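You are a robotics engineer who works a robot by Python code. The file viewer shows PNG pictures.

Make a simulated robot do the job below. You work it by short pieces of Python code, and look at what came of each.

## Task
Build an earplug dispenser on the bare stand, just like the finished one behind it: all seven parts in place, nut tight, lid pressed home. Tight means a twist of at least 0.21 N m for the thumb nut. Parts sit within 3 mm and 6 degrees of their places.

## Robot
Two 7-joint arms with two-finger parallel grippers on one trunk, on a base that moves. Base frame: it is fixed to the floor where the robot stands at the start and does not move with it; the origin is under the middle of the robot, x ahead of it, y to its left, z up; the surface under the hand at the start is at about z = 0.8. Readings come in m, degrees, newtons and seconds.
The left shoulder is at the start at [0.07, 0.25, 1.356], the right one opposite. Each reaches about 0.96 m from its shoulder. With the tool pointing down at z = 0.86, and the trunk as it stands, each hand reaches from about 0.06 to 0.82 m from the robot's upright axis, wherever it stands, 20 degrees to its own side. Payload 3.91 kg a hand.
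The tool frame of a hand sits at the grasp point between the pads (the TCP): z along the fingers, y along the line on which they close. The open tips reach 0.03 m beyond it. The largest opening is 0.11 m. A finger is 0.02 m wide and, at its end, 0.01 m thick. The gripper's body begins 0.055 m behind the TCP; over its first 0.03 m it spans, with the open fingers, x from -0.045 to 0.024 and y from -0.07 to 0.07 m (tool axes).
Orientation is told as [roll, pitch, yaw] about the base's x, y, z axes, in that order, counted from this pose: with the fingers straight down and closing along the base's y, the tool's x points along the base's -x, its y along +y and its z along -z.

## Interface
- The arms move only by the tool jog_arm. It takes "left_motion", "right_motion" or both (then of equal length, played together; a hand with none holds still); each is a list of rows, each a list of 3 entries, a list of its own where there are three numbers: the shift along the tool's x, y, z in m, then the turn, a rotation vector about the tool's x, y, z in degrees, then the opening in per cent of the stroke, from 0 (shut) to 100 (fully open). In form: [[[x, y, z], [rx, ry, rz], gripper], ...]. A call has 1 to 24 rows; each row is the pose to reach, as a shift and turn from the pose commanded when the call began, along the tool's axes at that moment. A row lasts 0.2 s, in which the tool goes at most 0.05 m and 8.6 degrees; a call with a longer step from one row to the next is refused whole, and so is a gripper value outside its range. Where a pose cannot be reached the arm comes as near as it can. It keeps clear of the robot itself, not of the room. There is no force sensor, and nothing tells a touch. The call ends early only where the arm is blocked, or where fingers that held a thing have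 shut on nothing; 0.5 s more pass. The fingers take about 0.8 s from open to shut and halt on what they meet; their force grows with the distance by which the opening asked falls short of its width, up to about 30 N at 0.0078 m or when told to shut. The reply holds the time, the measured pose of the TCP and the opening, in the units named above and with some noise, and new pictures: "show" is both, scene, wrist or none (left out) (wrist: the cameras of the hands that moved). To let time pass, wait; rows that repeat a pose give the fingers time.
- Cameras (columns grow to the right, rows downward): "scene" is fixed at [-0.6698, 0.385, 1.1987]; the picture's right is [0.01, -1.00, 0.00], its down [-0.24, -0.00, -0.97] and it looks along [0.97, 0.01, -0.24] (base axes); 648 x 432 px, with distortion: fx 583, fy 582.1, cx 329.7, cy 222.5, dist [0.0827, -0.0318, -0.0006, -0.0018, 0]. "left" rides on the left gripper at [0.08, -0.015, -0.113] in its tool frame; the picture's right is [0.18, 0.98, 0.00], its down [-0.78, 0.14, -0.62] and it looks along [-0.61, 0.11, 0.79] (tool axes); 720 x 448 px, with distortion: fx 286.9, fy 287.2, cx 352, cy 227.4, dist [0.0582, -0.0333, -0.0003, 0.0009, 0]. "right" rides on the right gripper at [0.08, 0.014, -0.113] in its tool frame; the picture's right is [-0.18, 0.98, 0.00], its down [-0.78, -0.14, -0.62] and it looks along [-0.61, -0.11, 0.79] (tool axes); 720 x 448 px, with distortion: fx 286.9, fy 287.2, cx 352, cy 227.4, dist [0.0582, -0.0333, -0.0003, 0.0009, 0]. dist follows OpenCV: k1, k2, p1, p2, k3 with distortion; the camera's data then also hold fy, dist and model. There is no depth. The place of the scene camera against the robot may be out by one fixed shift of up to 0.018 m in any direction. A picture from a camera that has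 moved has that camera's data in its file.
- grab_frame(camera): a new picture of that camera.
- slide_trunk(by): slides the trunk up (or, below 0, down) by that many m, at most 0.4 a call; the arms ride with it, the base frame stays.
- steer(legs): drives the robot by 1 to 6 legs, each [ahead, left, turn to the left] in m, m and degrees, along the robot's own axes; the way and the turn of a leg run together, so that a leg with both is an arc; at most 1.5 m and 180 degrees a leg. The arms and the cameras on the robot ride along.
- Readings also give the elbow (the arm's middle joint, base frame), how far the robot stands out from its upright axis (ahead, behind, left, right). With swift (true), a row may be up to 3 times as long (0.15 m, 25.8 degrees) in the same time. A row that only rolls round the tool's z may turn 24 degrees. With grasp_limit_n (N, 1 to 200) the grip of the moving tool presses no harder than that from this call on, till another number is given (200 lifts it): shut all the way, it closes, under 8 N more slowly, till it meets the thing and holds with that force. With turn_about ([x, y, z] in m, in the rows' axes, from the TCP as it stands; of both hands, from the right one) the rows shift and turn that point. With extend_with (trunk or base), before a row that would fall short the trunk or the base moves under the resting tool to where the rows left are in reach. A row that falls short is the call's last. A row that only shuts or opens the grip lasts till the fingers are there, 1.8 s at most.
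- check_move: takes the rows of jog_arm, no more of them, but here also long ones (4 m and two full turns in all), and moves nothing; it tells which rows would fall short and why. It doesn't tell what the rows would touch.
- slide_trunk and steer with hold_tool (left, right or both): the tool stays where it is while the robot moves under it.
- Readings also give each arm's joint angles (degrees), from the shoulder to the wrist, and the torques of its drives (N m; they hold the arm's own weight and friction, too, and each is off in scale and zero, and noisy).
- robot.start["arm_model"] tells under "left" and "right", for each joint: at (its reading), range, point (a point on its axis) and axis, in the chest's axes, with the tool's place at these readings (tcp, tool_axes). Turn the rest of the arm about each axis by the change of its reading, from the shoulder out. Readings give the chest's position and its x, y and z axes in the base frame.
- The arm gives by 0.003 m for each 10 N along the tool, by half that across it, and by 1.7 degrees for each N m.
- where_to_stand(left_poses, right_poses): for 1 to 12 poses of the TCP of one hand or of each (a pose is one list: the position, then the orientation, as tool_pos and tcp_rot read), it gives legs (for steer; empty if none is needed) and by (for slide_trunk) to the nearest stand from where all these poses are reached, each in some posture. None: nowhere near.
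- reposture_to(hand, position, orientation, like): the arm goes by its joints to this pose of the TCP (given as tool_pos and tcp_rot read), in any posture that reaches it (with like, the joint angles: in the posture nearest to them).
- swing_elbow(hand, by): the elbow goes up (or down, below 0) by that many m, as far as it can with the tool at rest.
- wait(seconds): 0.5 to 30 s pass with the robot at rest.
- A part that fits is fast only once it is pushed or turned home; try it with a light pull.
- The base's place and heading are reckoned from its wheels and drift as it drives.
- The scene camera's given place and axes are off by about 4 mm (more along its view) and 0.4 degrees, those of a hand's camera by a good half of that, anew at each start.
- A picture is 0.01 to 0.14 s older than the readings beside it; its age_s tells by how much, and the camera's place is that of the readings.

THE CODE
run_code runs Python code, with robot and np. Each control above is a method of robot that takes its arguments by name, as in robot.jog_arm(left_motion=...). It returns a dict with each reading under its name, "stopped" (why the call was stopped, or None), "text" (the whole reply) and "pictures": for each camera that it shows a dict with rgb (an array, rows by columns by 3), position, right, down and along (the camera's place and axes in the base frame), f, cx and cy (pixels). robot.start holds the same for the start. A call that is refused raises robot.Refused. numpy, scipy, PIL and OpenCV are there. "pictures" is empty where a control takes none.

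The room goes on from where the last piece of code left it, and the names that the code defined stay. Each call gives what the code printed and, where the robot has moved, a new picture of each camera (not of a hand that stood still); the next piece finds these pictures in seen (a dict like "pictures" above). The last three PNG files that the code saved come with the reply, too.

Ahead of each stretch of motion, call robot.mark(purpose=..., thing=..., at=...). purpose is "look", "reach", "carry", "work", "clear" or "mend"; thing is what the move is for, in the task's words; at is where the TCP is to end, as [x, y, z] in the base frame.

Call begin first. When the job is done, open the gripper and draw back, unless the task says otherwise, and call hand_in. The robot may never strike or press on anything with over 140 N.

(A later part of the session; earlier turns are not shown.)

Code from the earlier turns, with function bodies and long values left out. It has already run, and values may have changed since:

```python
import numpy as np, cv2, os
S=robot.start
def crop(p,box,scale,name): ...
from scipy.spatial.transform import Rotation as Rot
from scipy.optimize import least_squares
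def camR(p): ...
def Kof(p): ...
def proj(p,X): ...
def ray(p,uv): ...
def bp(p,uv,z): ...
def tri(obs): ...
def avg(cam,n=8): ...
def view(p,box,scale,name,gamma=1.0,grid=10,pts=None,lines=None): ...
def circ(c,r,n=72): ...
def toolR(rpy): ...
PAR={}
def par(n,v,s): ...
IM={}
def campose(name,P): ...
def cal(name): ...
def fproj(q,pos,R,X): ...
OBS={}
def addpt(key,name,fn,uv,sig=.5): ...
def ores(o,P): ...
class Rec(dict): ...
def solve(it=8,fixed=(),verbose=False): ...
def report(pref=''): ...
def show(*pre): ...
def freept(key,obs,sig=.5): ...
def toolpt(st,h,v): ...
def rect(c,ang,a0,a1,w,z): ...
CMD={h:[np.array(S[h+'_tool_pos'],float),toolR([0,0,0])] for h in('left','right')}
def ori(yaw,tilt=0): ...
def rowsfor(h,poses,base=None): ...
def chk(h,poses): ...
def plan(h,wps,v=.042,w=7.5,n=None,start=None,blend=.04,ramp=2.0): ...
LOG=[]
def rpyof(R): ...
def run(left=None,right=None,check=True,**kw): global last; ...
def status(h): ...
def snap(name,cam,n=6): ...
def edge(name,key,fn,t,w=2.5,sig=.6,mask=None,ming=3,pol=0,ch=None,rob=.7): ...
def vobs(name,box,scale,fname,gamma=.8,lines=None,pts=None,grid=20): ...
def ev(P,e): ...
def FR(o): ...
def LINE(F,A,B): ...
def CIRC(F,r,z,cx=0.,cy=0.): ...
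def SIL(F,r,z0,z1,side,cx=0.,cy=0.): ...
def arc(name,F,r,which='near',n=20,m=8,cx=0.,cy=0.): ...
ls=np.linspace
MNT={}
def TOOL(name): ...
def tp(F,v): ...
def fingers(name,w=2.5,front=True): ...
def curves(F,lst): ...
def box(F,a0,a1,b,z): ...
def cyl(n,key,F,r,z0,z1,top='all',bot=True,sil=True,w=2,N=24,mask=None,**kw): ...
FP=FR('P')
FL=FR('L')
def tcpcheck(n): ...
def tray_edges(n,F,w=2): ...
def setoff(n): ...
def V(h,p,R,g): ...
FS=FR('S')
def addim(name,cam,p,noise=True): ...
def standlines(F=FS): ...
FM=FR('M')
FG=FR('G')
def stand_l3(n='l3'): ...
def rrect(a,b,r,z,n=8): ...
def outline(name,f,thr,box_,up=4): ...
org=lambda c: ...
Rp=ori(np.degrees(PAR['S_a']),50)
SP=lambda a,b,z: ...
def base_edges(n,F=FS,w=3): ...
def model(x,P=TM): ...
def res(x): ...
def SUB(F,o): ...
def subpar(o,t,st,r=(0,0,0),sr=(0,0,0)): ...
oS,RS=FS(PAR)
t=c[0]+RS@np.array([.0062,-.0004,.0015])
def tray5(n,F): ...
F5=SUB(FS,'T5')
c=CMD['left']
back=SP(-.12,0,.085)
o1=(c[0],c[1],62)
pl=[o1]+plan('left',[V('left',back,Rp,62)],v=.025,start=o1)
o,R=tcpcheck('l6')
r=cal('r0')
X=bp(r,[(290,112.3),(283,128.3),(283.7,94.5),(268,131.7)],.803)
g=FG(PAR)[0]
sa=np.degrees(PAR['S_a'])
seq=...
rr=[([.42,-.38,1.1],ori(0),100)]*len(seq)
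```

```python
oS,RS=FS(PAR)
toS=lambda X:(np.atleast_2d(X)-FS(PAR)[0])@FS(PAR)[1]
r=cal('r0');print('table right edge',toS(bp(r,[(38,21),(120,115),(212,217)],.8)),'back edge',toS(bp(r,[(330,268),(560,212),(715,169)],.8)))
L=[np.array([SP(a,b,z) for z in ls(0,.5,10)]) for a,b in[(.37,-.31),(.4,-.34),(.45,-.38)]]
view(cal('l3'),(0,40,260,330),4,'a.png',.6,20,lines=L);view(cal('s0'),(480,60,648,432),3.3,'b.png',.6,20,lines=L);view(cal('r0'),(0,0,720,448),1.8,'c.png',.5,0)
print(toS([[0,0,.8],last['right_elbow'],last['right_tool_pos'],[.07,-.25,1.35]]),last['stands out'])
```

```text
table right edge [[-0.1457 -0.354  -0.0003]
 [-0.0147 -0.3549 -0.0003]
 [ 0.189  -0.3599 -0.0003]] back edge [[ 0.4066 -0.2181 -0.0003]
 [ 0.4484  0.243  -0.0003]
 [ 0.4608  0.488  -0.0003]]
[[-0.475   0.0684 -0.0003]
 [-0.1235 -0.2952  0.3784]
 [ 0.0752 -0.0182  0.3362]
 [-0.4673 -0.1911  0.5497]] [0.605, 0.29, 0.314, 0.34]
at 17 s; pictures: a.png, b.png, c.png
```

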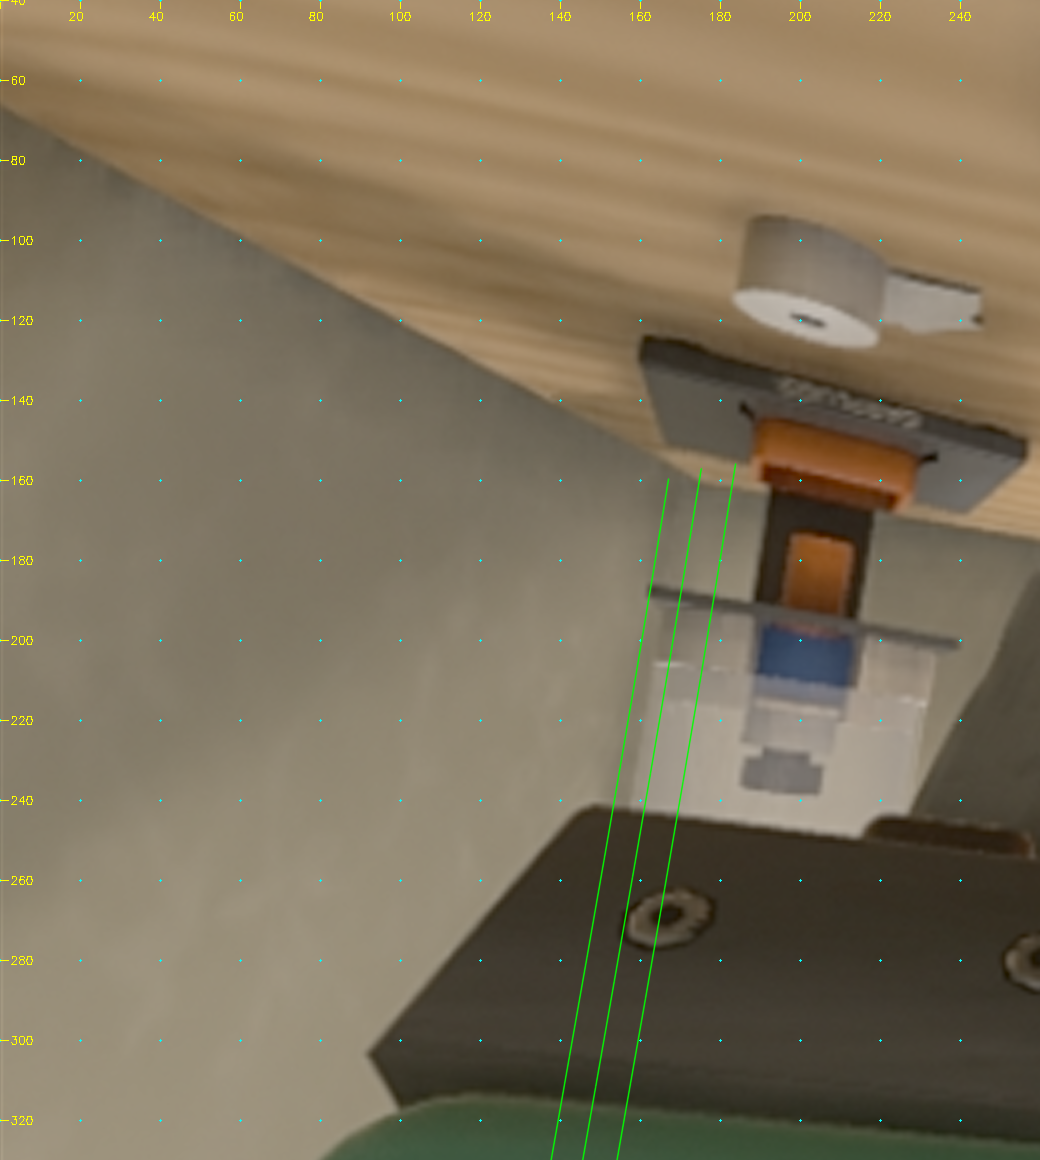

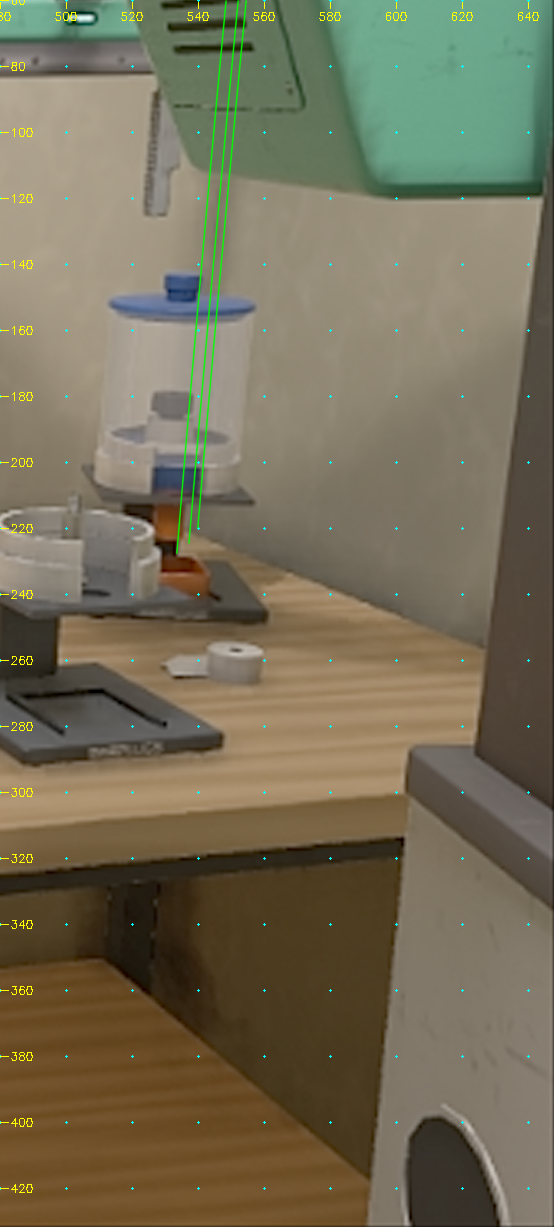

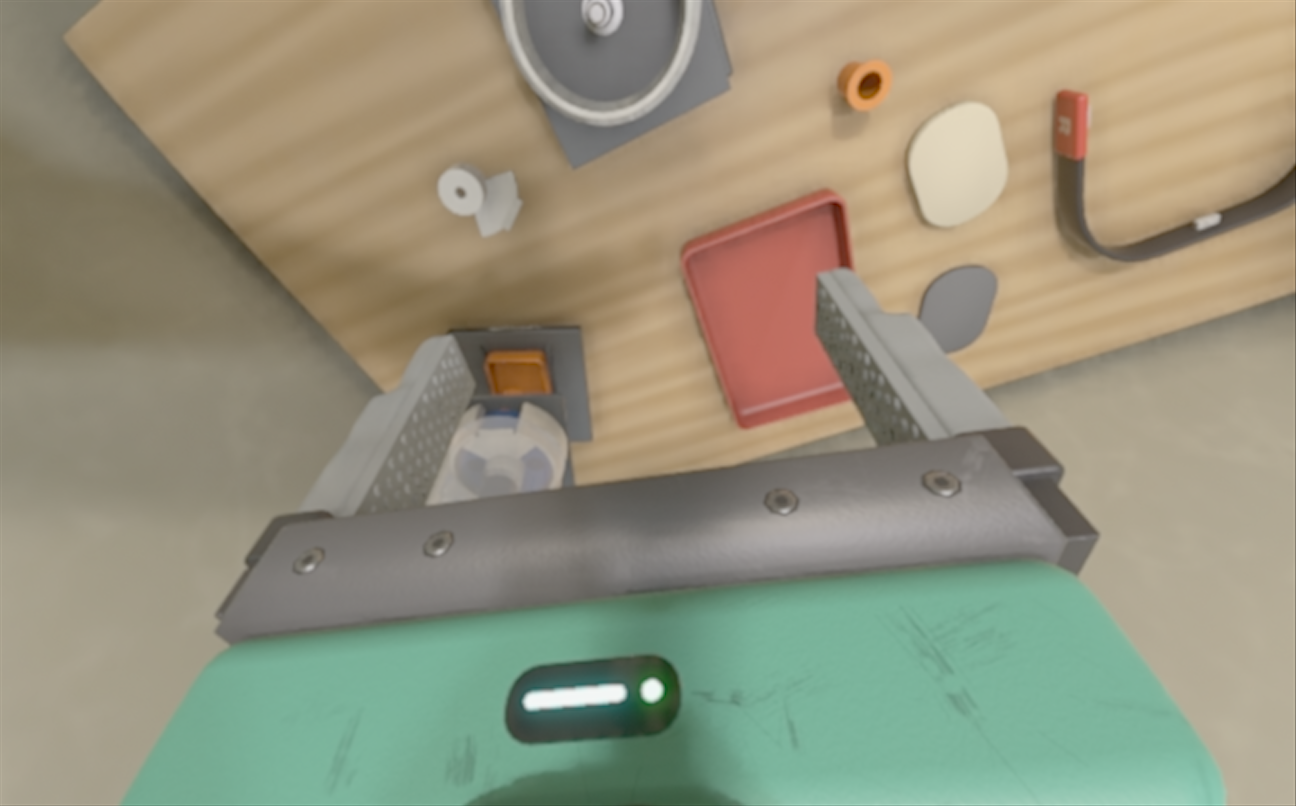

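```python
AM=S['arm_model']
def fk(h,q,st=None):
    st=st or last;m=AM[h];R=np.eye(3);t=np.zeros(3);pts=[]
    for i in range(7):
        p=np.array(m['point'][i]);Ri=Rot.from_rotvec(np.array(m['axis'][i])/np.linalg.norm(m['axis'][i])*np.radians(q[i]-m['at'][i])).as_matrix()
        pts.append(R@p+t);t=t+R@(p-Ri@p);R=R@Ri
    pts.append(R@np.array(m['tcp'])+t);C=np.array(st['chest axes']).T;c=np.array(st['chest position'])
    return np.array(pts)@C.T+c,C@R@np.array(m['tool_axes']).T
P_,R_=fk('left',last['left_joint angles']);print(P_[-1],last['left_tool_pos'],P_[3],last['left_elbow'],rpyof(R_))
def ik(h,p,R,q0,extra=None):
    rg=np.array(AM[h]['range'])
    def f(q):
        P_,R_=fk(h,q);return np.r_[(P_[-1]-p)*1000,Rot.from_matrix(R_@R.T).as_rotvec(degrees=True)*3,(q-q0)*.001,extra(q,P_) if extra else []]
    r=least_squares(f,np.clip(q0,rg[:,0]+2,rg[:,1]-2),bounds=(rg[:,0],rg[:,1]));return r.x,r.cost
q0=np.array(last['right_joint angles'])
for (a,b,z,yaw,tilt) in [(-.2,-.15,.2,45,45),(-.22,-.16,.2,40,45),(-.22,-.16,.2,20,45)]:
    q1,c=ik('right',SP(a,b,z),ori(yaw,tilt),np.array([-20,0,-15,120,0,-50,0.]),lambda q,P:[(q[1]-3)*.1]);print(q1,c,SP(a,b,z))
    for s_ in ls(0,1,6):
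        P_,R_=fk('right',q0+(q1-q0)*s_);print('  elbow',toS(P_[3])[0],'wrist',toS(P_[5])[0],'tcp',toS(P_[7])[0],rpyof(R_).round())
print(toS(fk('left',last['left_joint angles'])[0]))
```

```text
[0.3601 0.0191 0.8857] [0.3643, 0.0215, 0.885] [-0.0822  0.2002  0.9877] [-0.0803, 0.2034, 0.9878] [  0.0011 -50.1818  13.7865]
[-30.6306   3.1247  -3.5417 144.      29.667  -77.4621 -37.493 ] 21.470689800456956 [ 0.3195 -0.1457  1.0003]
  elbow [-0.1254 -0.2966  0.3772] wrist [ 0.0701 -0.0196  0.5268] tcp [ 0.0701 -0.0196  0.3368] [-0. -0. -0.]
  elbow [-0.196  -0.2786  0.2744] wrist [ 0.0192 -0.0477  0.4684] tcp [0.0233 0.0152 0.2891] [19. -3. 18.]
  elbow [-0.2948 -0.2543  0.1992] wrist [-0.0404 -0.0925  0.4145] tcp [-0.0184  0.0164  0.2603] [ 32. -16.  26.]
  elbow [-0.4122 -0.226   0.1594] wrist [-0.1158 -0.1433  0.3658] tcp [-0.061  -0.0171  0.2347] [ 36. -31.  26.]
  elbow [-0.5364 -0.1963  0.1596] wrist [-0.2089 -0.1894  0.3328] tcp [-0.118  -0.0775  0.209 ] [ 27. -43.  29.]
  elbow [-0.655  -0.1684  0.2004] wrist [-0.3115 -0.223   0.3282] tcp [-0.1967 -0.1506  0.1953] [  1. -46.  45.]
[-35.8053   3.4168  -0.9466 144.      31.8483 -70.8919 -37.7275] 175.095954451662 [ 0.3025 -0.1603  1.0003]
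  elbow [-0.1254 -0.2966  0.3772] wrist [ 0.0701 -0.0196  0.5268] tcp [ 0.0701 -0.0196  0.3368] [-0. -0. -0.]
  elbow [-0.201  -0.2779  0.2694] wrist [ 0.0189 -0.0504  0.4621] tcp [0.022  0.0183 0.285 ] [21. -3. 18.]
  elbow [-0.3075 -0.2523  0.1929] wrist [-0.0434 -0.0978  0.4019] tcp [-0.0204  0.0191  0.2539] [ 36. -16.  24.]
  elbow [-0.4332 -0.2225  0.1566] wrist [-0.1246 -0.1504  0.3485] tcp [-0.0648 -0.0184  0.2256] [ 41. -31.  21.]
  elbow [-0.5643 -0.1918  0.1653] wrist [-0.2253 -0.1969  0.3148] tcp [-0.1265 -0.0844  0.1978] [ 31. -44.  22.]
  elbow [-0.6858 -0.1638  0.2187] wrist [-0.3342 -0.2298  0.3149] tcp [-0.2121 -0.1621  0.186 ] [  2. -47.  40.]
[-41.2868   3.6125 -12.9225 144.       1.9224 -55.0946 -10.7842] 341.04841102991486 [ 0.3025 -0.1603  1.0003]
  elbow [-0.1254 -0.2966  0.3772] wrist [ 0.0701 -0.0196  0.5268] tcp [ 0.0701 -0.0196  0.3368] [-0. -0. -0.]
  elbow [-0.2068 -0.2762  0.2636] wrist [ 0.0114 -0.0379  0.4449] tcp [0.0291 0.0242 0.2662] [19. -5. 11.]
  elbow [-0.3218 -0.248   0.1861] wrist [-0.0603 -0.0691  0.3783] tcp [-0.0114  0.0322  0.2252] [ 33. -16.  11.]
  elbow [-0.4562 -0.2154  0.1547] wrist [-0.147  -0.1064  0.3273] tcp [-0.0566 -0.0031  0.1959] [ 38. -29.   5.]
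  elbow [-0.5934 -0.1825  0.1737] wrist [-0.2472 -0.1424  0.2996] tcp [-0.1213 -0.0734  0.1751] [ 29. -42.   3.]
  elbow [-0.7158 -0.1535  0.2412] wrist [-0.3512 -0.1719  0.3045] tcp [-0.2098 -0.1581  0.1784] [ -0. -48.  20.]
[[-0.3673  0.2179  0.5554]
 [-0.3491  0.2913  0.5556]
 [-0.3996  0.2934  0.4467]
 [-0.5065  0.2825  0.1874]
 [-0.4324  0.1884  0.1809]
 [-0.2669  0.0006  0.2071]
 [-0.2247  0.0005  0.1719]
 [-0.121   0.0002  0.0854]]
at 17 s; pictures: none, as the robot has not moved
```

```python
def jac(h,q):
    P0_,R0_=fk(h,q);J=np.zeros((6,7))
    for i in range(7):
        d=np.array(q,float);d[i]+=.01;P_,R_=fk(h,d);J[:,i]=np.r_[P_[-1]-P0_[-1],Rot.from_matrix(R_@R0_.T).as_rotvec()]/.01
    return P0_,R0_,J
def simik(h,q,poses,sub=3,W=np.ones(7)):
    q=np.array(q,float);out=[]
    for p,R,*_ in poses:
        for k in range(sub):
            P_,R_,J=jac(h,q);e=np.r_[p-P_[-1],Rot.from_matrix(R@R_.T).as_rotvec()]/(max(1,sub-1-k))
            q=q+W*(np.linalg.pinv(J*W)@e)
        out.append(q.copy())
    return out
st=(np.array(S['left_tool_pos']),ori(0),100)
qs=simik('left',S['left_joint angles'],plan('left',[([.158,.591,.895],ori(21.5,50),75)],start=st));print(qs[-1].round(1),LOG[0][0]['left_joint angles'])
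c=LOG[1][1]['left']
qs=simik('left',LOG[1][0]['left_joint angles'],plan('left',[(c[0]+[0.005,-0.005,.09],c[1],0),([.385,.32,.945],ori(18,50),0),([.345,.011,.912],ori(14.7,50),0)],start=(c[0],c[1],0)));print(qs[-1].round(1),LOG[2][0]['left_joint angles'])
def showpath(h,qs,step=2):
    for q in qs[::step]+[qs[-1]]:
        P_,R_=fk(h,q);print(q.round(),'elbow',toS(P_[3])[0].round(3),'wrist',toS(P_[5])[0].round(3),'tcp',toS(P_[7])[0].round(3))
showpath('right',simik('right',q0,plan('right',[(SP(-.2,-.15,.2),ori(20,45),100)])))
```

```text
[-60.3  11.7  41.7 114.9  65.3 -23.2 -27. ] [-52.7, 2.5, 49.2, 115.9, 67.6, -34.6, -37.7]
[-61.4 -61.1 -16.3 116.  -28.2  -7.3 -24.9] [-26.9, -6.6, -43.5, 115.8, -62.4, -66.6, 55.0]
[  62.    6.  -60.   93.   59. -114.   71.] elbow [-0.129 -0.302  0.373] wrist [ 0.062 -0.021  0.521] tcp [ 0.066 -0.021  0.331]
[  56.   15.  -64.  112.   51. -110.   73.] elbow [-0.173 -0.359  0.342] wrist [-0.031 -0.05   0.488] tcp [ 0.006 -0.05   0.302]
[  49.   27.  -70.  129.   38. -104.   74.] elbow [-0.236 -0.42   0.321] wrist [-0.135 -0.085  0.443] tcp [-0.062 -0.084  0.268]
[ 42.  39. -80. 142.  17. -94.  74.] elbow [-0.317 -0.477  0.315] wrist [-0.237 -0.123  0.392] tcp [-0.131 -0.117  0.234]
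[ 32.  52. -90. 147.  -9. -82.  75.] elbow [-0.405 -0.52   0.33 ] wrist [-0.322 -0.159  0.342] tcp [-0.191 -0.146  0.204]
[ 31.  53. -91. 147. -14. -79.  75.] elbow [-0.418 -0.525  0.335] wrist [-0.334 -0.164  0.334] tcp [-0.2  -0.15  0.2 ]
at 17 s; pictures: none, as the robot has not moved
```

```python
def spheres(h,q,gap=.11):
    P_,R_=fk(h,q);L=[]
    for s_ in ls(0,1,5):L.append([*(P_[1]+(P_[3]-P_[1])*s_),.068])
    for s_ in ls(0,1,7):L.append([*(P_[3]+(P_[5]-P_[3])*s_),.066-.016*s_])
    T=[(0,0,-.14,.04),(.08,0,-.113,.027)]+[(x,y,-.078,.027) for x in(-.022,0) for y in(-.045,0,.045)]+[(0,s_*(gap/2+.006),z,.012) for s_ in(-1,1) for z in(-.04,-.02,0,.02)]
    for x,y,z,r in T:L.append([*(P_[7]+R_@[x,y,z]),r])
    return np.array(L)
SL=spheres('left',last['left_joint angles'],.068)
def clear(q1):
    w=st_=lf=tb=9;dev=0;a=fk('right',q0)[0][7];b=fk('right',q1)[0][7]
    for s_ in ls(.1,1,12):
        q=q0+(q1-q0)*s_;Sp=spheres('right',q);X=toS(Sp[:,:3])
        w=min(w,(X[:,1]-Sp[:,3]+.36).min());st_=min(st_,(np.hypot(np.maximum(np.hypot(X[:,0],X[:,1])-.07,0),np.maximum(X[:,2]-.14,0))-Sp[:,3]).min())
        lf=min(lf,(np.linalg.norm(Sp[:,None,:3]-SL[None,:,:3],axis=2)-Sp[:,None,3]-SL[None,:,3]).min())
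        t=fk('right',q)[0][7];dev=max(dev,np.linalg.norm(np.cross(t-a,(b-a)/np.linalg.norm(b-a))))
    return np.array([w,st_,lf,dev])
for q1 in ([-30,2,-3,138,30,-75,-37],[-28,0,0,138,25,-70,-35],[-28,0,2,138,15,-70,-40],[-25,0,2,138,0,-90,0],[-28,0,3,139,20,-65,-30],[-28,0,3,139,28,-70,-32]):
    q1=np.array(q1,float);P_,R_=fk('right',q1);cam=P_[7]+R_@MNT['right'][0];Rc=MNT['right'][1]@R_.T
    print(q1,clear(q1).round(3),'tcp',toS(P_[7])[0].round(3),rpyof(R_).round(),'wrist',toS(P_[5])[0].round(3),'stand px',fproj(IM['r0'],cam,Rc,np.array([SP(0,0,0),SP(0,0,.15),SP(0,0,.22)])).round().tolist())
```

```text
[-30.   2.  -3. 138.  30. -75. -37.] [ 0.004  0.011 -0.02   0.083] tcp [-0.186 -0.153  0.157] [  6. -44.  39.] wrist [-0.297 -0.226  0.293] stand px [[383.0, 127.0], [407.0, 234.0], [420.0, 289.0]]
[-28.   0.   0. 138.  25. -70. -35.] [0.005 0.033 0.025 0.08 ] tcp [-0.159 -0.193  0.17 ] [ -2. -47.  36.] wrist [-0.29  -0.238  0.3  ] stand px [[461.0, 86.0], [478.0, 208.0], [487.0, 267.0]]
[-28.   0.   2. 138.  15. -70. -40.] [0.005 0.043 0.051 0.072] tcp [-0.165 -0.238  0.159] [-17. -39.  45.] wrist [-0.293 -0.248  0.3  ] stand px [[523.0, 146.0], [521.0, 265.0], [520.0, 327.0]]
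[-25.   0.   2. 138.   0. -90.   0.] [0.005 0.039 0.076 0.06 ] tcp [-0.209 -0.273  0.135] [ -1. -23.  -2.] wrist [-0.28  -0.251  0.31 ] stand px [[695.0, 118.0], [784.0, 260.0], [727.0, 323.0]]
[-28.   0.   3. 139.  20. -65. -30.] [0.005 0.05  0.069 0.073] tcp [-0.152 -0.236  0.183] [ -8. -49.  31.] wrist [-0.296 -0.252  0.306] stand px [[553.0, 50.0], [563.0, 189.0], [568.0, 255.0]]
[-28.   0.   3. 139.  28. -70. -32.] [0.005 0.042 0.042 0.076] tcp [-0.16  -0.207  0.18 ] [  2. -49.  29.] wrist [-0.296 -0.252  0.306] stand px [[475.0, 60.0], [499.0, 184.0], [511.0, 244.0]]
at 17 s; pictures: none, as the robot has not moved
```

```python
q1=np.array([-28,1,3,140,24,-65,-32.]);P_,R_=fk('right',q1);print(clear(q1),toS(P_[7]),rpyof(R_))
robot.mark(purpose='clear',thing='bare stand',at=P_[7].round(3).tolist())
last=robot.reposture_to(hand='right',position=P_[7].tolist(),orientation=rpyof(R_).tolist(),like=q1.tolist())
CMD['right']=[P_[7].copy(),Rot.from_matrix(R_).as_matrix()]
print(last['text'])
```

```text
[0.0045 0.0536 0.0648 0.0738] [[-0.1518 -0.2272  0.1943]] [ -7.6422 -51.1592  33.7446]
t: 21.9
left_tool_pos: [0.3638, 0.021, 0.8852]
left_tcp_rot: [-0.2, -50.1, 13.9]
left_finger_gap: 0.0678
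left_joint angles: [-24.3, -5.0, -40.4, 112.5, -58.8, -63.9, 55.9]
left_joint torques: [-1.08, -5.28, -3.49, 9.46, -0.44, 0.44, -0.17]
left_elbow: [-0.0827, 0.2018, 0.9881]
right_tool_pos: [0.3846, -0.2095, 0.9952]
right_tcp_rot: [-7.3, -51.3, 33.5]
right_finger_gap: 0.1101
right_joint angles: [-28.4, 2.9, 2.7, 140.0, 24.5, -64.0, -30.3]
right_joint torques: [-1.45, 1.4, -0.49, 7.41, 0.08, 0.48, 0.22]
right_elbow: [-0.1051, -0.2718, 0.994]
trunk travel left (down, up): [-0.791, 0.149]
robot x, y, heading: [-0.0005, 0.0012, 0.4]
stands out: [0.442, 0.29, 0.313, 0.325]
chest position: [0.0012, 0.0007, 1.3558]
chest axes: [[1.0, 0.0, -0.0006], [0.0, 1.0, 0.0006], [0.0006, -0.0006, 1.0]]
at 22 s; pictures: scene, right
```

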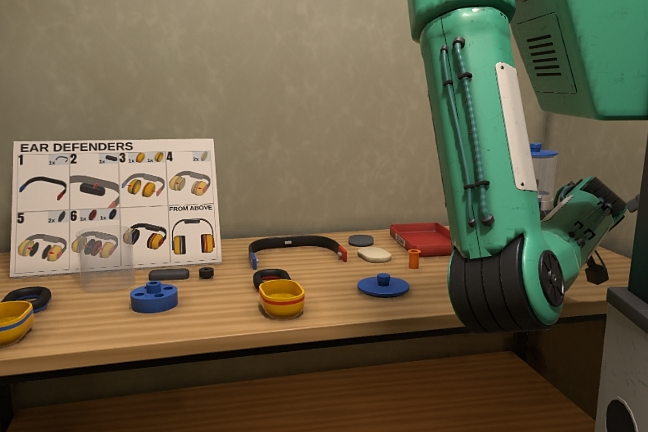

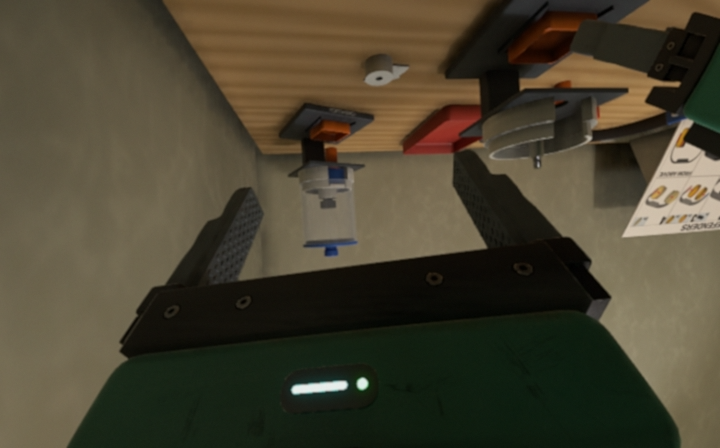

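```python
snap('r1','right',10)
view(cal('r1'),(430,0,660,180),6,'a.png',.55,10,lines=standlines()+[box(F5,'-Ta','Ta','Tb','Th')])
view(cal('r1'),(270,90,390,265),7,'b.png',.55,10,lines=[box(FM,'Ba0','Ba1','Bb','Bz'),box(SUB(FM,'T5'),'-Ta','Ta','Tb','Th')])
view(cal('r1'),(430,0,720,180),4.8,'c.png',.5,0)
```

```text
r1 mount by reading [  79.6719   14.1869 -112.719 ] by cmd [  79.679    13.8125 -113.3245]
at 22 s; pictures: a.png, b.png, c.png
```

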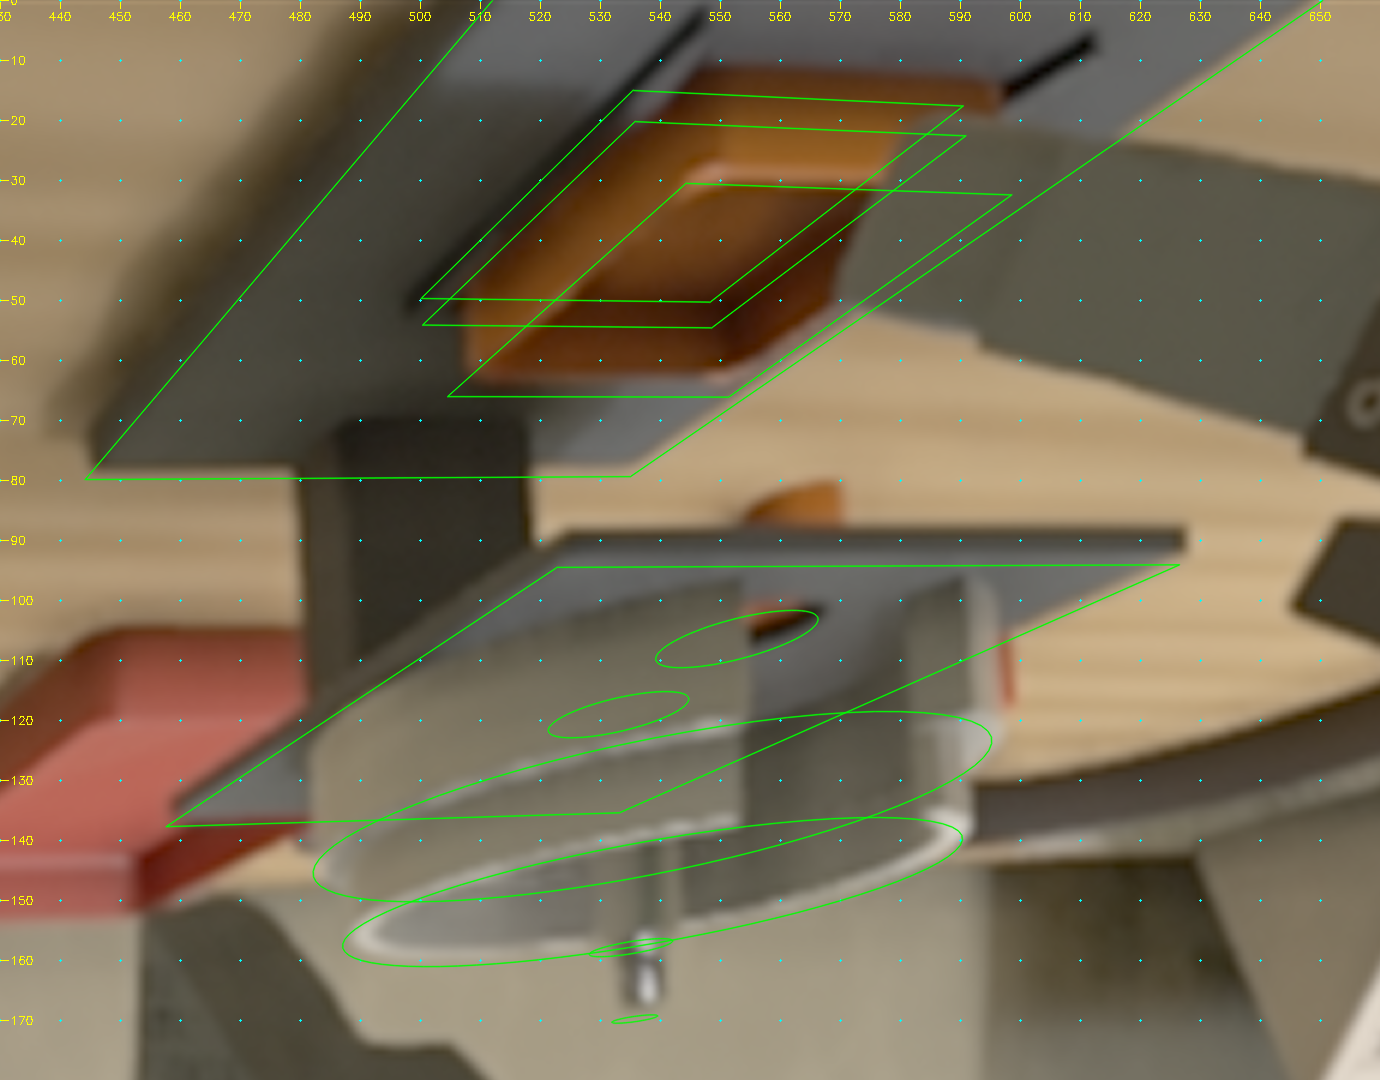

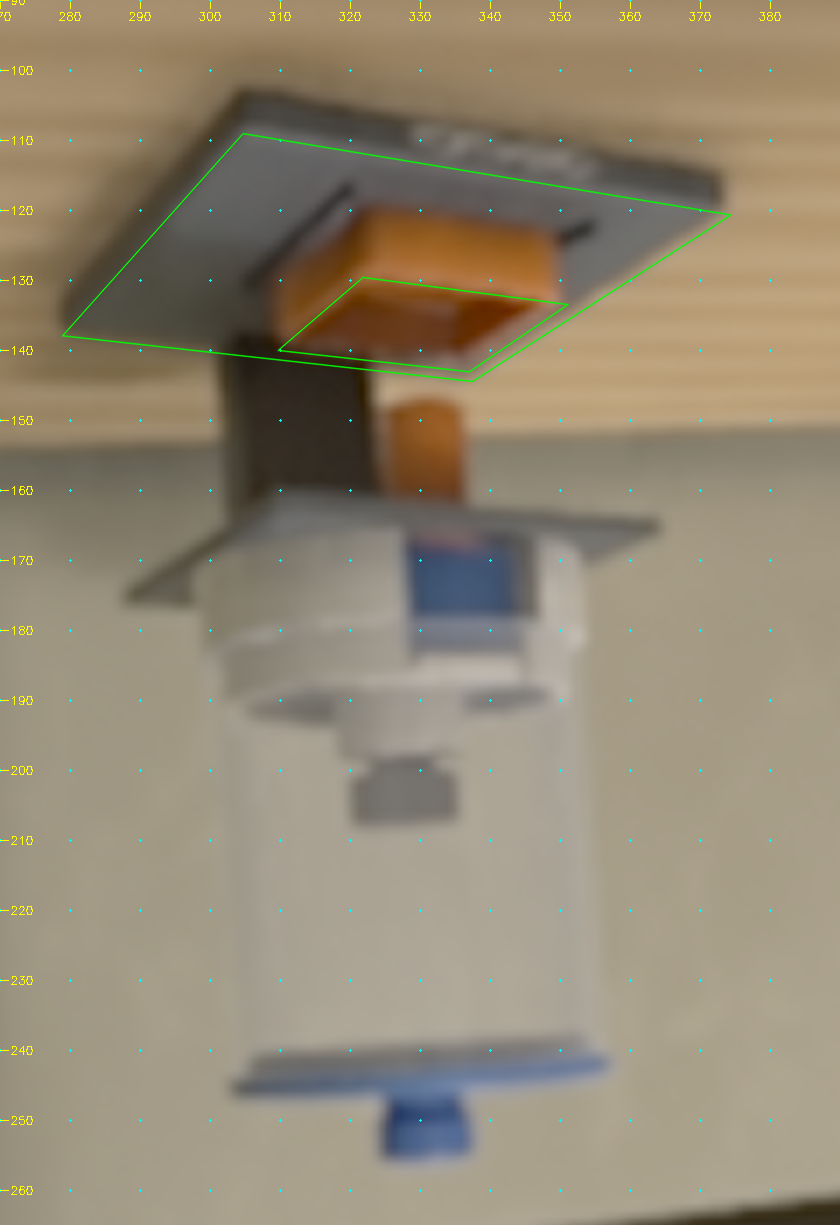

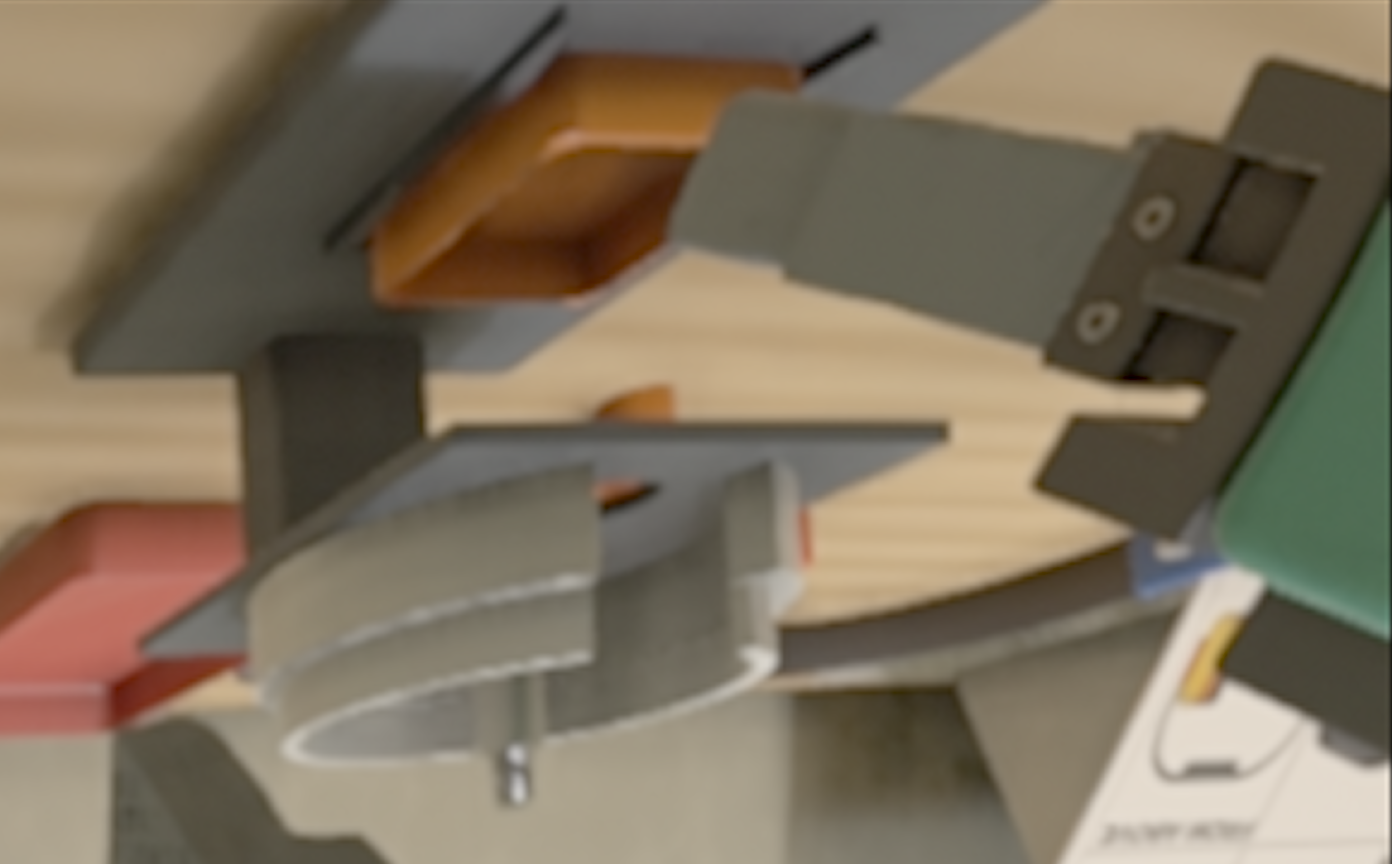

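```python
for i,(F,v,uv) in enumerate([(FS,['Ba1','-Bb','Bz'],(444.5,77.8)),(FS,['Ba1','Bb','Bz'],(536.5,77.5)),(FS,['Da0','Db','Dz'],(628,92.2)),(FS,['Da0','Db','Dz-Dt'],(628,87.6)),(FS,['Da0','-Db','Dz-Dt'],(524.5,88)),(FS,['Da1','-Db','Dz'],(458,136.3)),(FS,[0,0,'Uz'],(537.5,167.5)),(FS,['Ka0','Kb0','Bz'],(612.5,4.7)),(FM,['Ba0','Bb','Bz'],(374,119.7)),(FM,['Ba1','-Bb','Bz'],(278,137)),(FM,['Da0','Db','Dz'],(364.7,166.3)),(FM,['Da1','-Db','Dz'],(287.3,176.5))]):addpt(f'pt{i}','r1',tp(F,v),uv,.7)
solve()
for it in range(3):
    n='r1'
    edge(n,'Bl',LINE(FS,['Ba0','Bb','Bz'],['Ba1','Bb','Bz']),np.r_[ls(.08,.24,5),ls(.62,.95,6)],2);edge(n,'Bk',LINE(FS,['Ba1','-Bb','Bz'],['Ba1','Bb','Bz']),np.r_[ls(.05,.3,5),ls(.82,.95,3)],2)
    edge(n,'Dfb',LINE(FS,['Da0','-Db','Dz-Dt'],['Da0','Db','Dz-Dt']),ls(.05,.95,12),2);edge(n,'Rt',CIRC(FS,'Ro','Rz'),ls(-60,100,20),1.5)
    cyl(n,'G',FG,'Gr',0,'Gh',w=2);cyl(n,'U',FS,'Ur','Hz','Uz',top=None,bot=False,w=1.5)
    edge(n,'Tfb',LINE(F5,['-Ta','-Tb',0],['-Ta','Tb',0]),ls(.15,.85,8),2,ch=[1,0,-1],sig=1.)
    edge(n,'Tv',SIL(F5,.005,0.004,'Th',1,'Ta-.005','-(Tb-.005)'),ls(.2,.9,5),2,ch=[1,0,-1],sig=1.)
    solve()
show('left','right','r1');show('S_','zt','B','D','R','H','U','O','K','T');show('G','P')
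for n in('l0','l1','l3','l6','r0','r1'):tcpcheck(n)
vobs('r1',(430,0,660,180),6,'a.png',.55,lines=standlines())
setoff('l3')
sa=np.degrees(PAR['S_a']);Rs_=ori(sa,-10)
# flange centre in tool frame: x=+4.5mm, z=+24mm
gs=lambda:tp(FP,[0,0,'Ph-.001'])(PAR)-Rs_@np.array([.0045,0,.024])
pre=gs()+[0,0,.035]
path=plan('left',[V('left',SP(-.105,.14,.14),ori(sa,28),50),V('left',pre+[-.02,0,.03],ori(sa,-6),42),V('left',pre,Rs_,42)],blend=.05)
print(len(path));print(toS([p[0] for p in path]).round(3))
robot.mark(purpose='reach',thing='orange spout',at=gs().round(4).tolist())
run(left=path);print(last['left_elbow'])
snap('l7','left');snap('r7','right');snap('s7','scene')
view(cal('l7'),(260,60,460,240),6,'b.png',.7,20,lines=curves(FP,[('Pf','Ph'),('Pb','Ph'),('Pr',0)]))
```

```text
left_t0=1.81(0.76); left_r0=-0.93(1.04); left_t1=-0.35(0.62); left_r1=1.23(1.15); left_t2=4.08(0.77); left_r2=-0.02(0.69); right_t0=1.75(0.91); right_r0=-2.52(1.86); right_t1=-1.56(0.92); right_r1=-0.30(1.56); right_t2=-0.35(0.93); right_r2=1.65(1.12); r1_t0=-0.16(0.54); r1_r0=-0.79(1.39); r1_t1=0.05(0.54); r1_r1=-0.27(1.41); r1_t2=0.48(0.52); r1_r2=1.61(1.20)
zt=799.98(0.54); T_x=235.58(0.97); T_y=621.54(0.73); T_a=368.31(6.90); Ta=27.51(0.24); Tb=27.97(0.10); Th=17.02(0.12); Tw=2.56(0.15); S_x=476.98(0.72); S_y=47.80(0.64); S_a=242.15(1.69); Ba0=-74.01(0.37); Ba1=69.02(0.52); Bb=64.21(0.17); Bz=12.80(0.18); Da0=-52.42(0.40); Da1=63.84(0.27); Db=52.68(0.24); Dz=89.89(0.21); Dt=4.57(0.18); Ri=42.20(0.18); Ro=46.14(0.26); Ro2=50.81(0.18); Rs=111.51(0.27); Rz=126.46(0.27); Hr=6.28(0.24); Hz=134.53(0.61); Ur=3.51(0.14); Uz=147.05(0.51); Oa=-26.04(2.25); Or=11.00(2.00); Ka=6.67(0.68); Kb=29.08(0.34); Kz=17.64(0.32); Ka0=-59.33(0.47); Kb0=33.81(0.20); T4_x=-26.72(0.72); T4_y=0.59(0.31); T4_z=14.96(0.24); T4_rx=0.00(0.00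); T4_ry=-16.51(4.01); T4_rz=4.13(15.07); T5_x=-23.73(0.53); T5_y=0.86(0.25); T5_z=15.11(0.23); T5_rx=0.00(0.00); T5_ry=-11.91(3.79); T5_rz=6.96(11.64)
P_x=549.36(0.77); P_y=212.02(0.63); Pr=10.45(0.10); Pf=13.99(0.10); Pb=7.93(0.10); Ph=37.30(0.34); G_x=567.46(0.82); G_y=-89.91(0.71); Gr=16.89(0.07); Gh=19.64(0.10); Gb=3.80(1.00)
l0 TCP by vision [0.4329 0.5415 1.074 ] minus reading mm [-0.4535 -0.9255  2.2311] rpy [ 0.0284  0.0618 -0.1005]
l1 TCP by vision [0.1546 0.5887 0.8967] minus reading mm [-0.9498 -1.5754  0.8129] rpy [  0.1838 -49.8271  21.4666]
l3 TCP by vision [0.3442 0.0095 0.9126] minus reading mm [-0.9817 -1.2044  0.8515] rpy [  0.0157 -50.0897  14.5798]
l6 TCP by vision [0.3627 0.0215 0.886 ] minus reading mm [-1.5915  0.0496  1.0051] rpy [  0.0276 -49.9978  13.8063]
r0 TCP by vision [0.5536 0.0508 1.1364] minus reading mm [-0.9067  1.4571  0.5384] rpy [-0.0465 -0.0021 -0.0023]
r1 TCP by vision [ 0.3843 -0.2086  0.9944] minus reading mm [-0.3373  0.9115 -0.8107] rpy [ -7.2677 -51.1971  33.3407]
offset cmd-vision mm [ 3.684   3.3398 -2.2872] deg [-0.0944 -0.0616  0.0172]
12
[[-0.114  0.012  0.086]
 [-0.111  0.039  0.097]
 [-0.107  0.075  0.111]
 [-0.103  0.11   0.125]
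 [-0.086  0.134  0.133]
 [-0.056  0.144  0.134]
 [-0.017  0.145  0.131]
 [ 0.022  0.146  0.128]
 [ 0.061  0.148  0.125]
 [ 0.099  0.149  0.12 ]
 [ 0.117  0.146  0.1  ]
 [ 0.123  0.144  0.092]]
rows 12 t 26.5 stopped None
left pos [0.5577, 0.2173, 0.8926] err mm [-3.7 -0.1  0.8] rot [0.1, 10.1, 13.9] cmd [-0.11  9.96 13.87] gap 0.0455 
   q [39.6, 33.3, -54.7, 87.1, 58.0, -95.3, 55.0] tq [20.8, 6.21, 6.96, 6.65, 0.2, -0.04, -0.14]
[0.2966, 0.4546, 1.0932]
l7 mount by reading [  81.4172  -13.8423 -113.6066] by cmd [  84.8309  -13.5157 -113.8665]
r7 mount by reading [  81.1609   12.3557 -113.3106] by cmd [  79.9029   13.765  -112.6334]
at 26 s; pictures: scene, left, a.png, b.png
```

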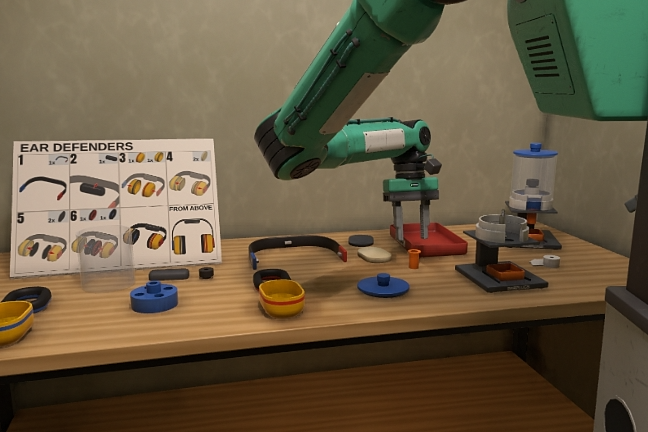

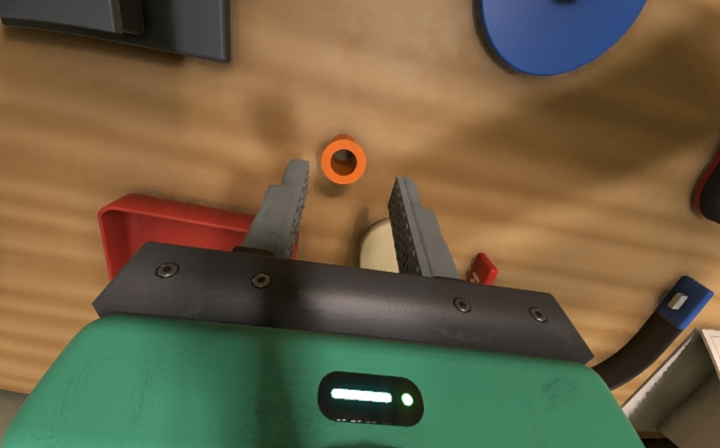

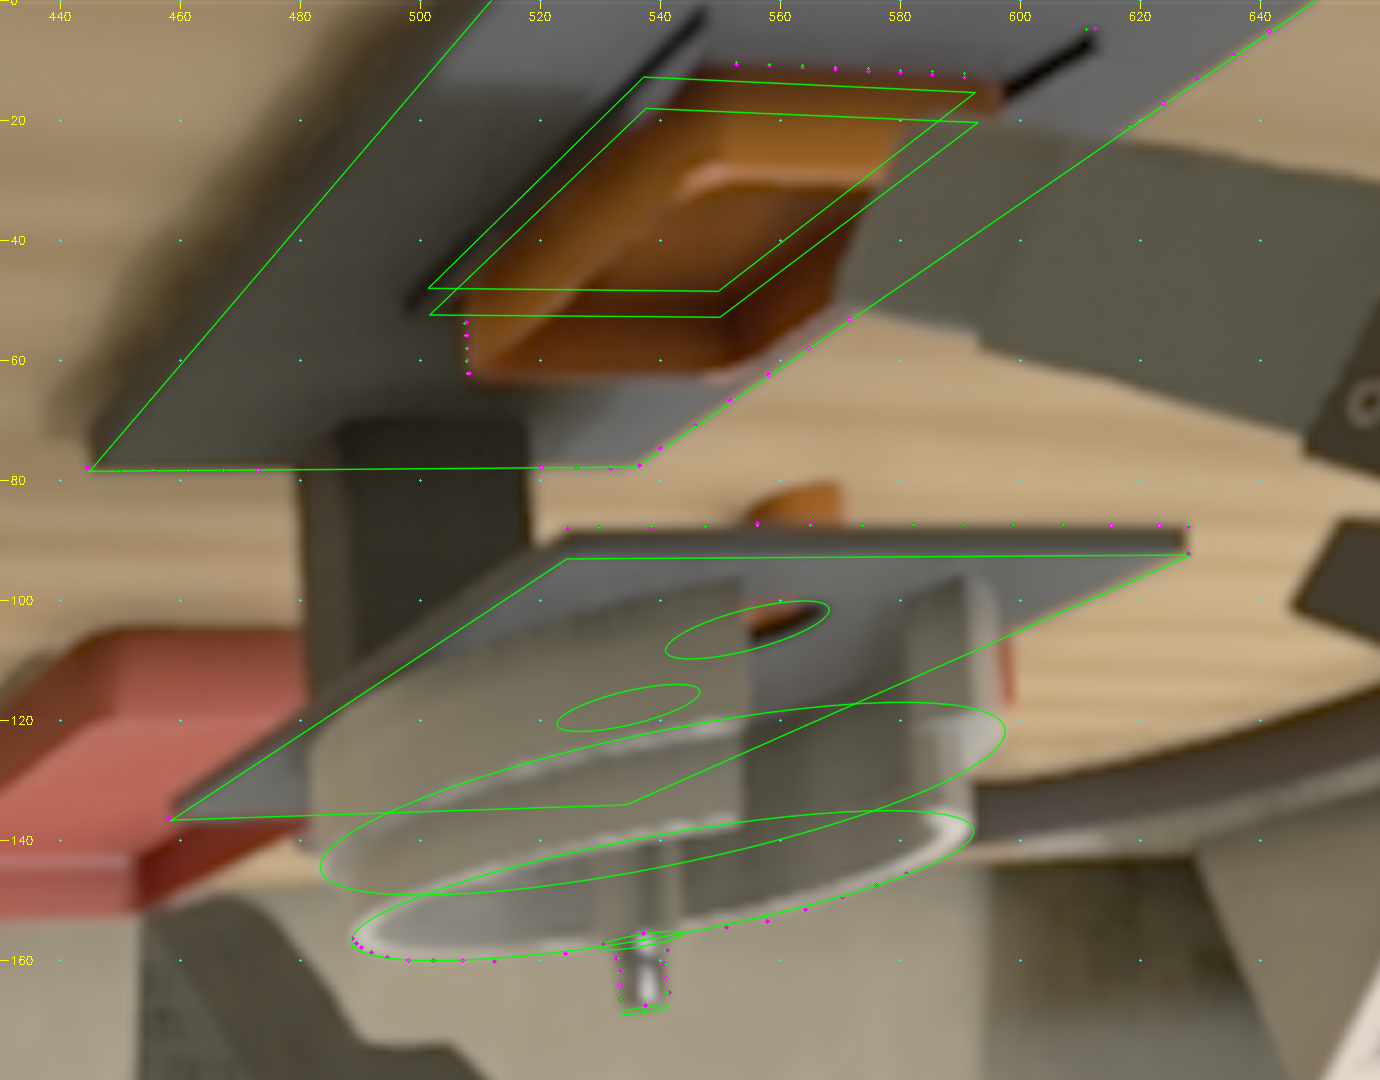

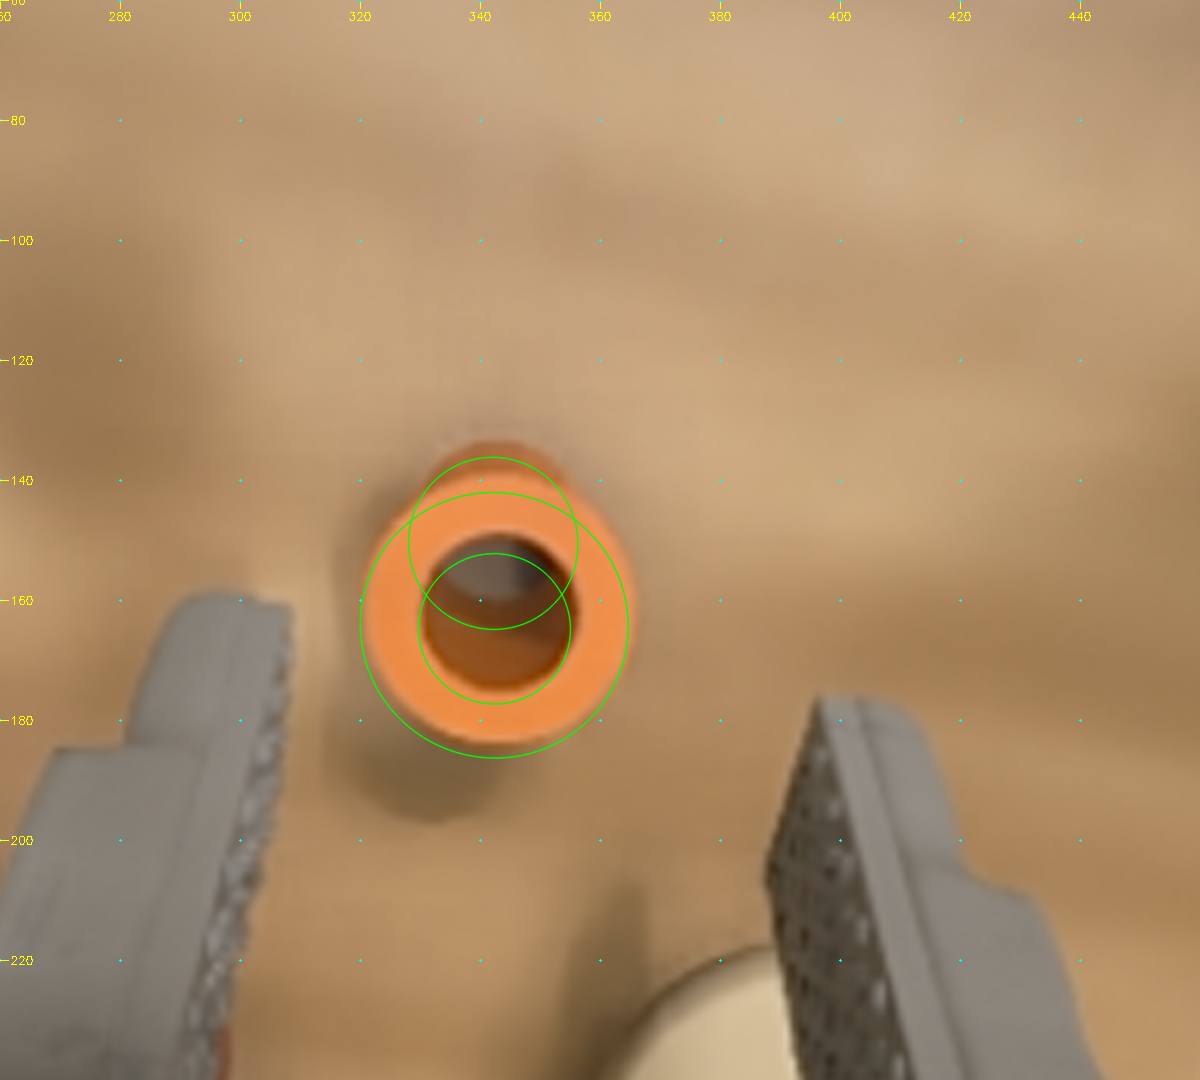

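```python
def spout_edges(n,F,w=2,bot=True):
    cyl(n,'Pb',F,'Pb',0,'Ph',bot=False,sil=False,w=w);cyl(n,'Pf',F,'Pf',0,'Ph',top='far',bot=False,sil=False,w=w,N=14)
    if bot:
        t=arc(n,F,'Pr','near',8,m=45);edge(n,'Pbot',CIRC(F,'Pr',0),t,w)
n='l7'
for w in(4,2,1.5):
    spout_edges(n,FP,w);cyl(n,'L',FL,'Lr',0,'Lh',top=ls(-25,90,16),bot=False,sil=False,w=w);fingers(n)
    edge(n,'Bk',LINE(FS,['Ba1','-Bb','Bz'],['Ba1','Bb','Bz']),ls(.3,.95,8),w);edge(n,'Bl',LINE(FS,['Ba0','Bb','Bz'],['Ba1','Bb','Bz']),ls(.8,.98,5),w,pol=0,ch=[0,0,1])
    OBS.pop((n,'Bl'),None)
    solve()
show('l7','left','P','L');report('l7');o,R=tcpcheck('l7');setoff('l7')
print('flange in tool',R.T@(tp(FP,[0,0,'Ph-.001'])(PAR)-o)*1000)
vobs('l7',(0,0,720,260),2,'a.png',.7)
def fingerlines(o,R,gap):
    return [o+np.array([[.0096,s*gap/2,0],[.0096,s*gap/2,.03],[-.0096,s*gap/2,.03],[-.0096,s*(gap/2+.011),.03],[.0096,s*(gap/2+.011),.03],[.0096,s*(gap/2+.011),0]])@R.T for s in(-1,1)]
view(cal('s7'),(380,185,450,275),12,'b.png',.7,10,lines=fingerlines(o,R,.0455)+curves(FP,[('Pf','Ph')]))
```

```text
left_t0=1.44(0.73); left_r0=-1.11(1.03); left_t1=-0.02(0.54); left_r1=2.24(1.00); left_t2=3.83(0.61); left_r2=-0.14(0.66); P_x=548.67(0.60); P_y=211.84(0.62); Pr=10.49(0.10); Pf=13.99(0.08); Pb=8.13(0.07); Ph=37.36(0.32); L_x=408.28(0.66); L_y=289.55(0.65); Lr=50.42(0.19); Lh=10.52(0.23); Lk=12.21(0.30); Lkh=30.27(0.42); l7_t0=-0.19(0.40); l7_r0=-1.13(1.58); l7_t1=0.50(0.47); l7_r1=-0.48(1.49); l7_t2=0.37(0.49); l7_r2=0.68(1.22)
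('l7', 'Pbt') 24 mean 0.19 rms 0.23
('l7', 'Pft') 14 mean 0.03 rms 0.09
('l7', 'Pbot') 8 mean 0.21 rms 0.23
('l7', 'Lt') 16 mean 0.04 rms 0.35
('l7', 'ftip-1') 8 mean 0.05 rms 0.33
('l7', 'fback-1') 12 mean -0.29 rms 0.81
('l7', 'ffront-1') 12 mean -0.19 rms 1.36
('l7', 'ftip1') 8 mean 0.14 rms 0.19
('l7', 'fback1') 12 mean -0.36 rms 0.39
('l7', 'ffront1') 12 mean -0.46 rms 0.49
('l7', 'Bk') 8 mean 0.09 rms 0.23
l7 TCP by vision [0.5569 0.2183 0.8935] minus reading mm [-0.7982  1.0432  0.8897] rpy [ 0.1574 10.0791 13.6806]
offset cmd-vision mm [ 4.4941 -0.9216 -1.6406] deg [-0.2262 -0.1752  0.2385]
flange in tool [-0.5503 -4.5328 57.5644]
at 26 s; pictures: a.png, b.png
```

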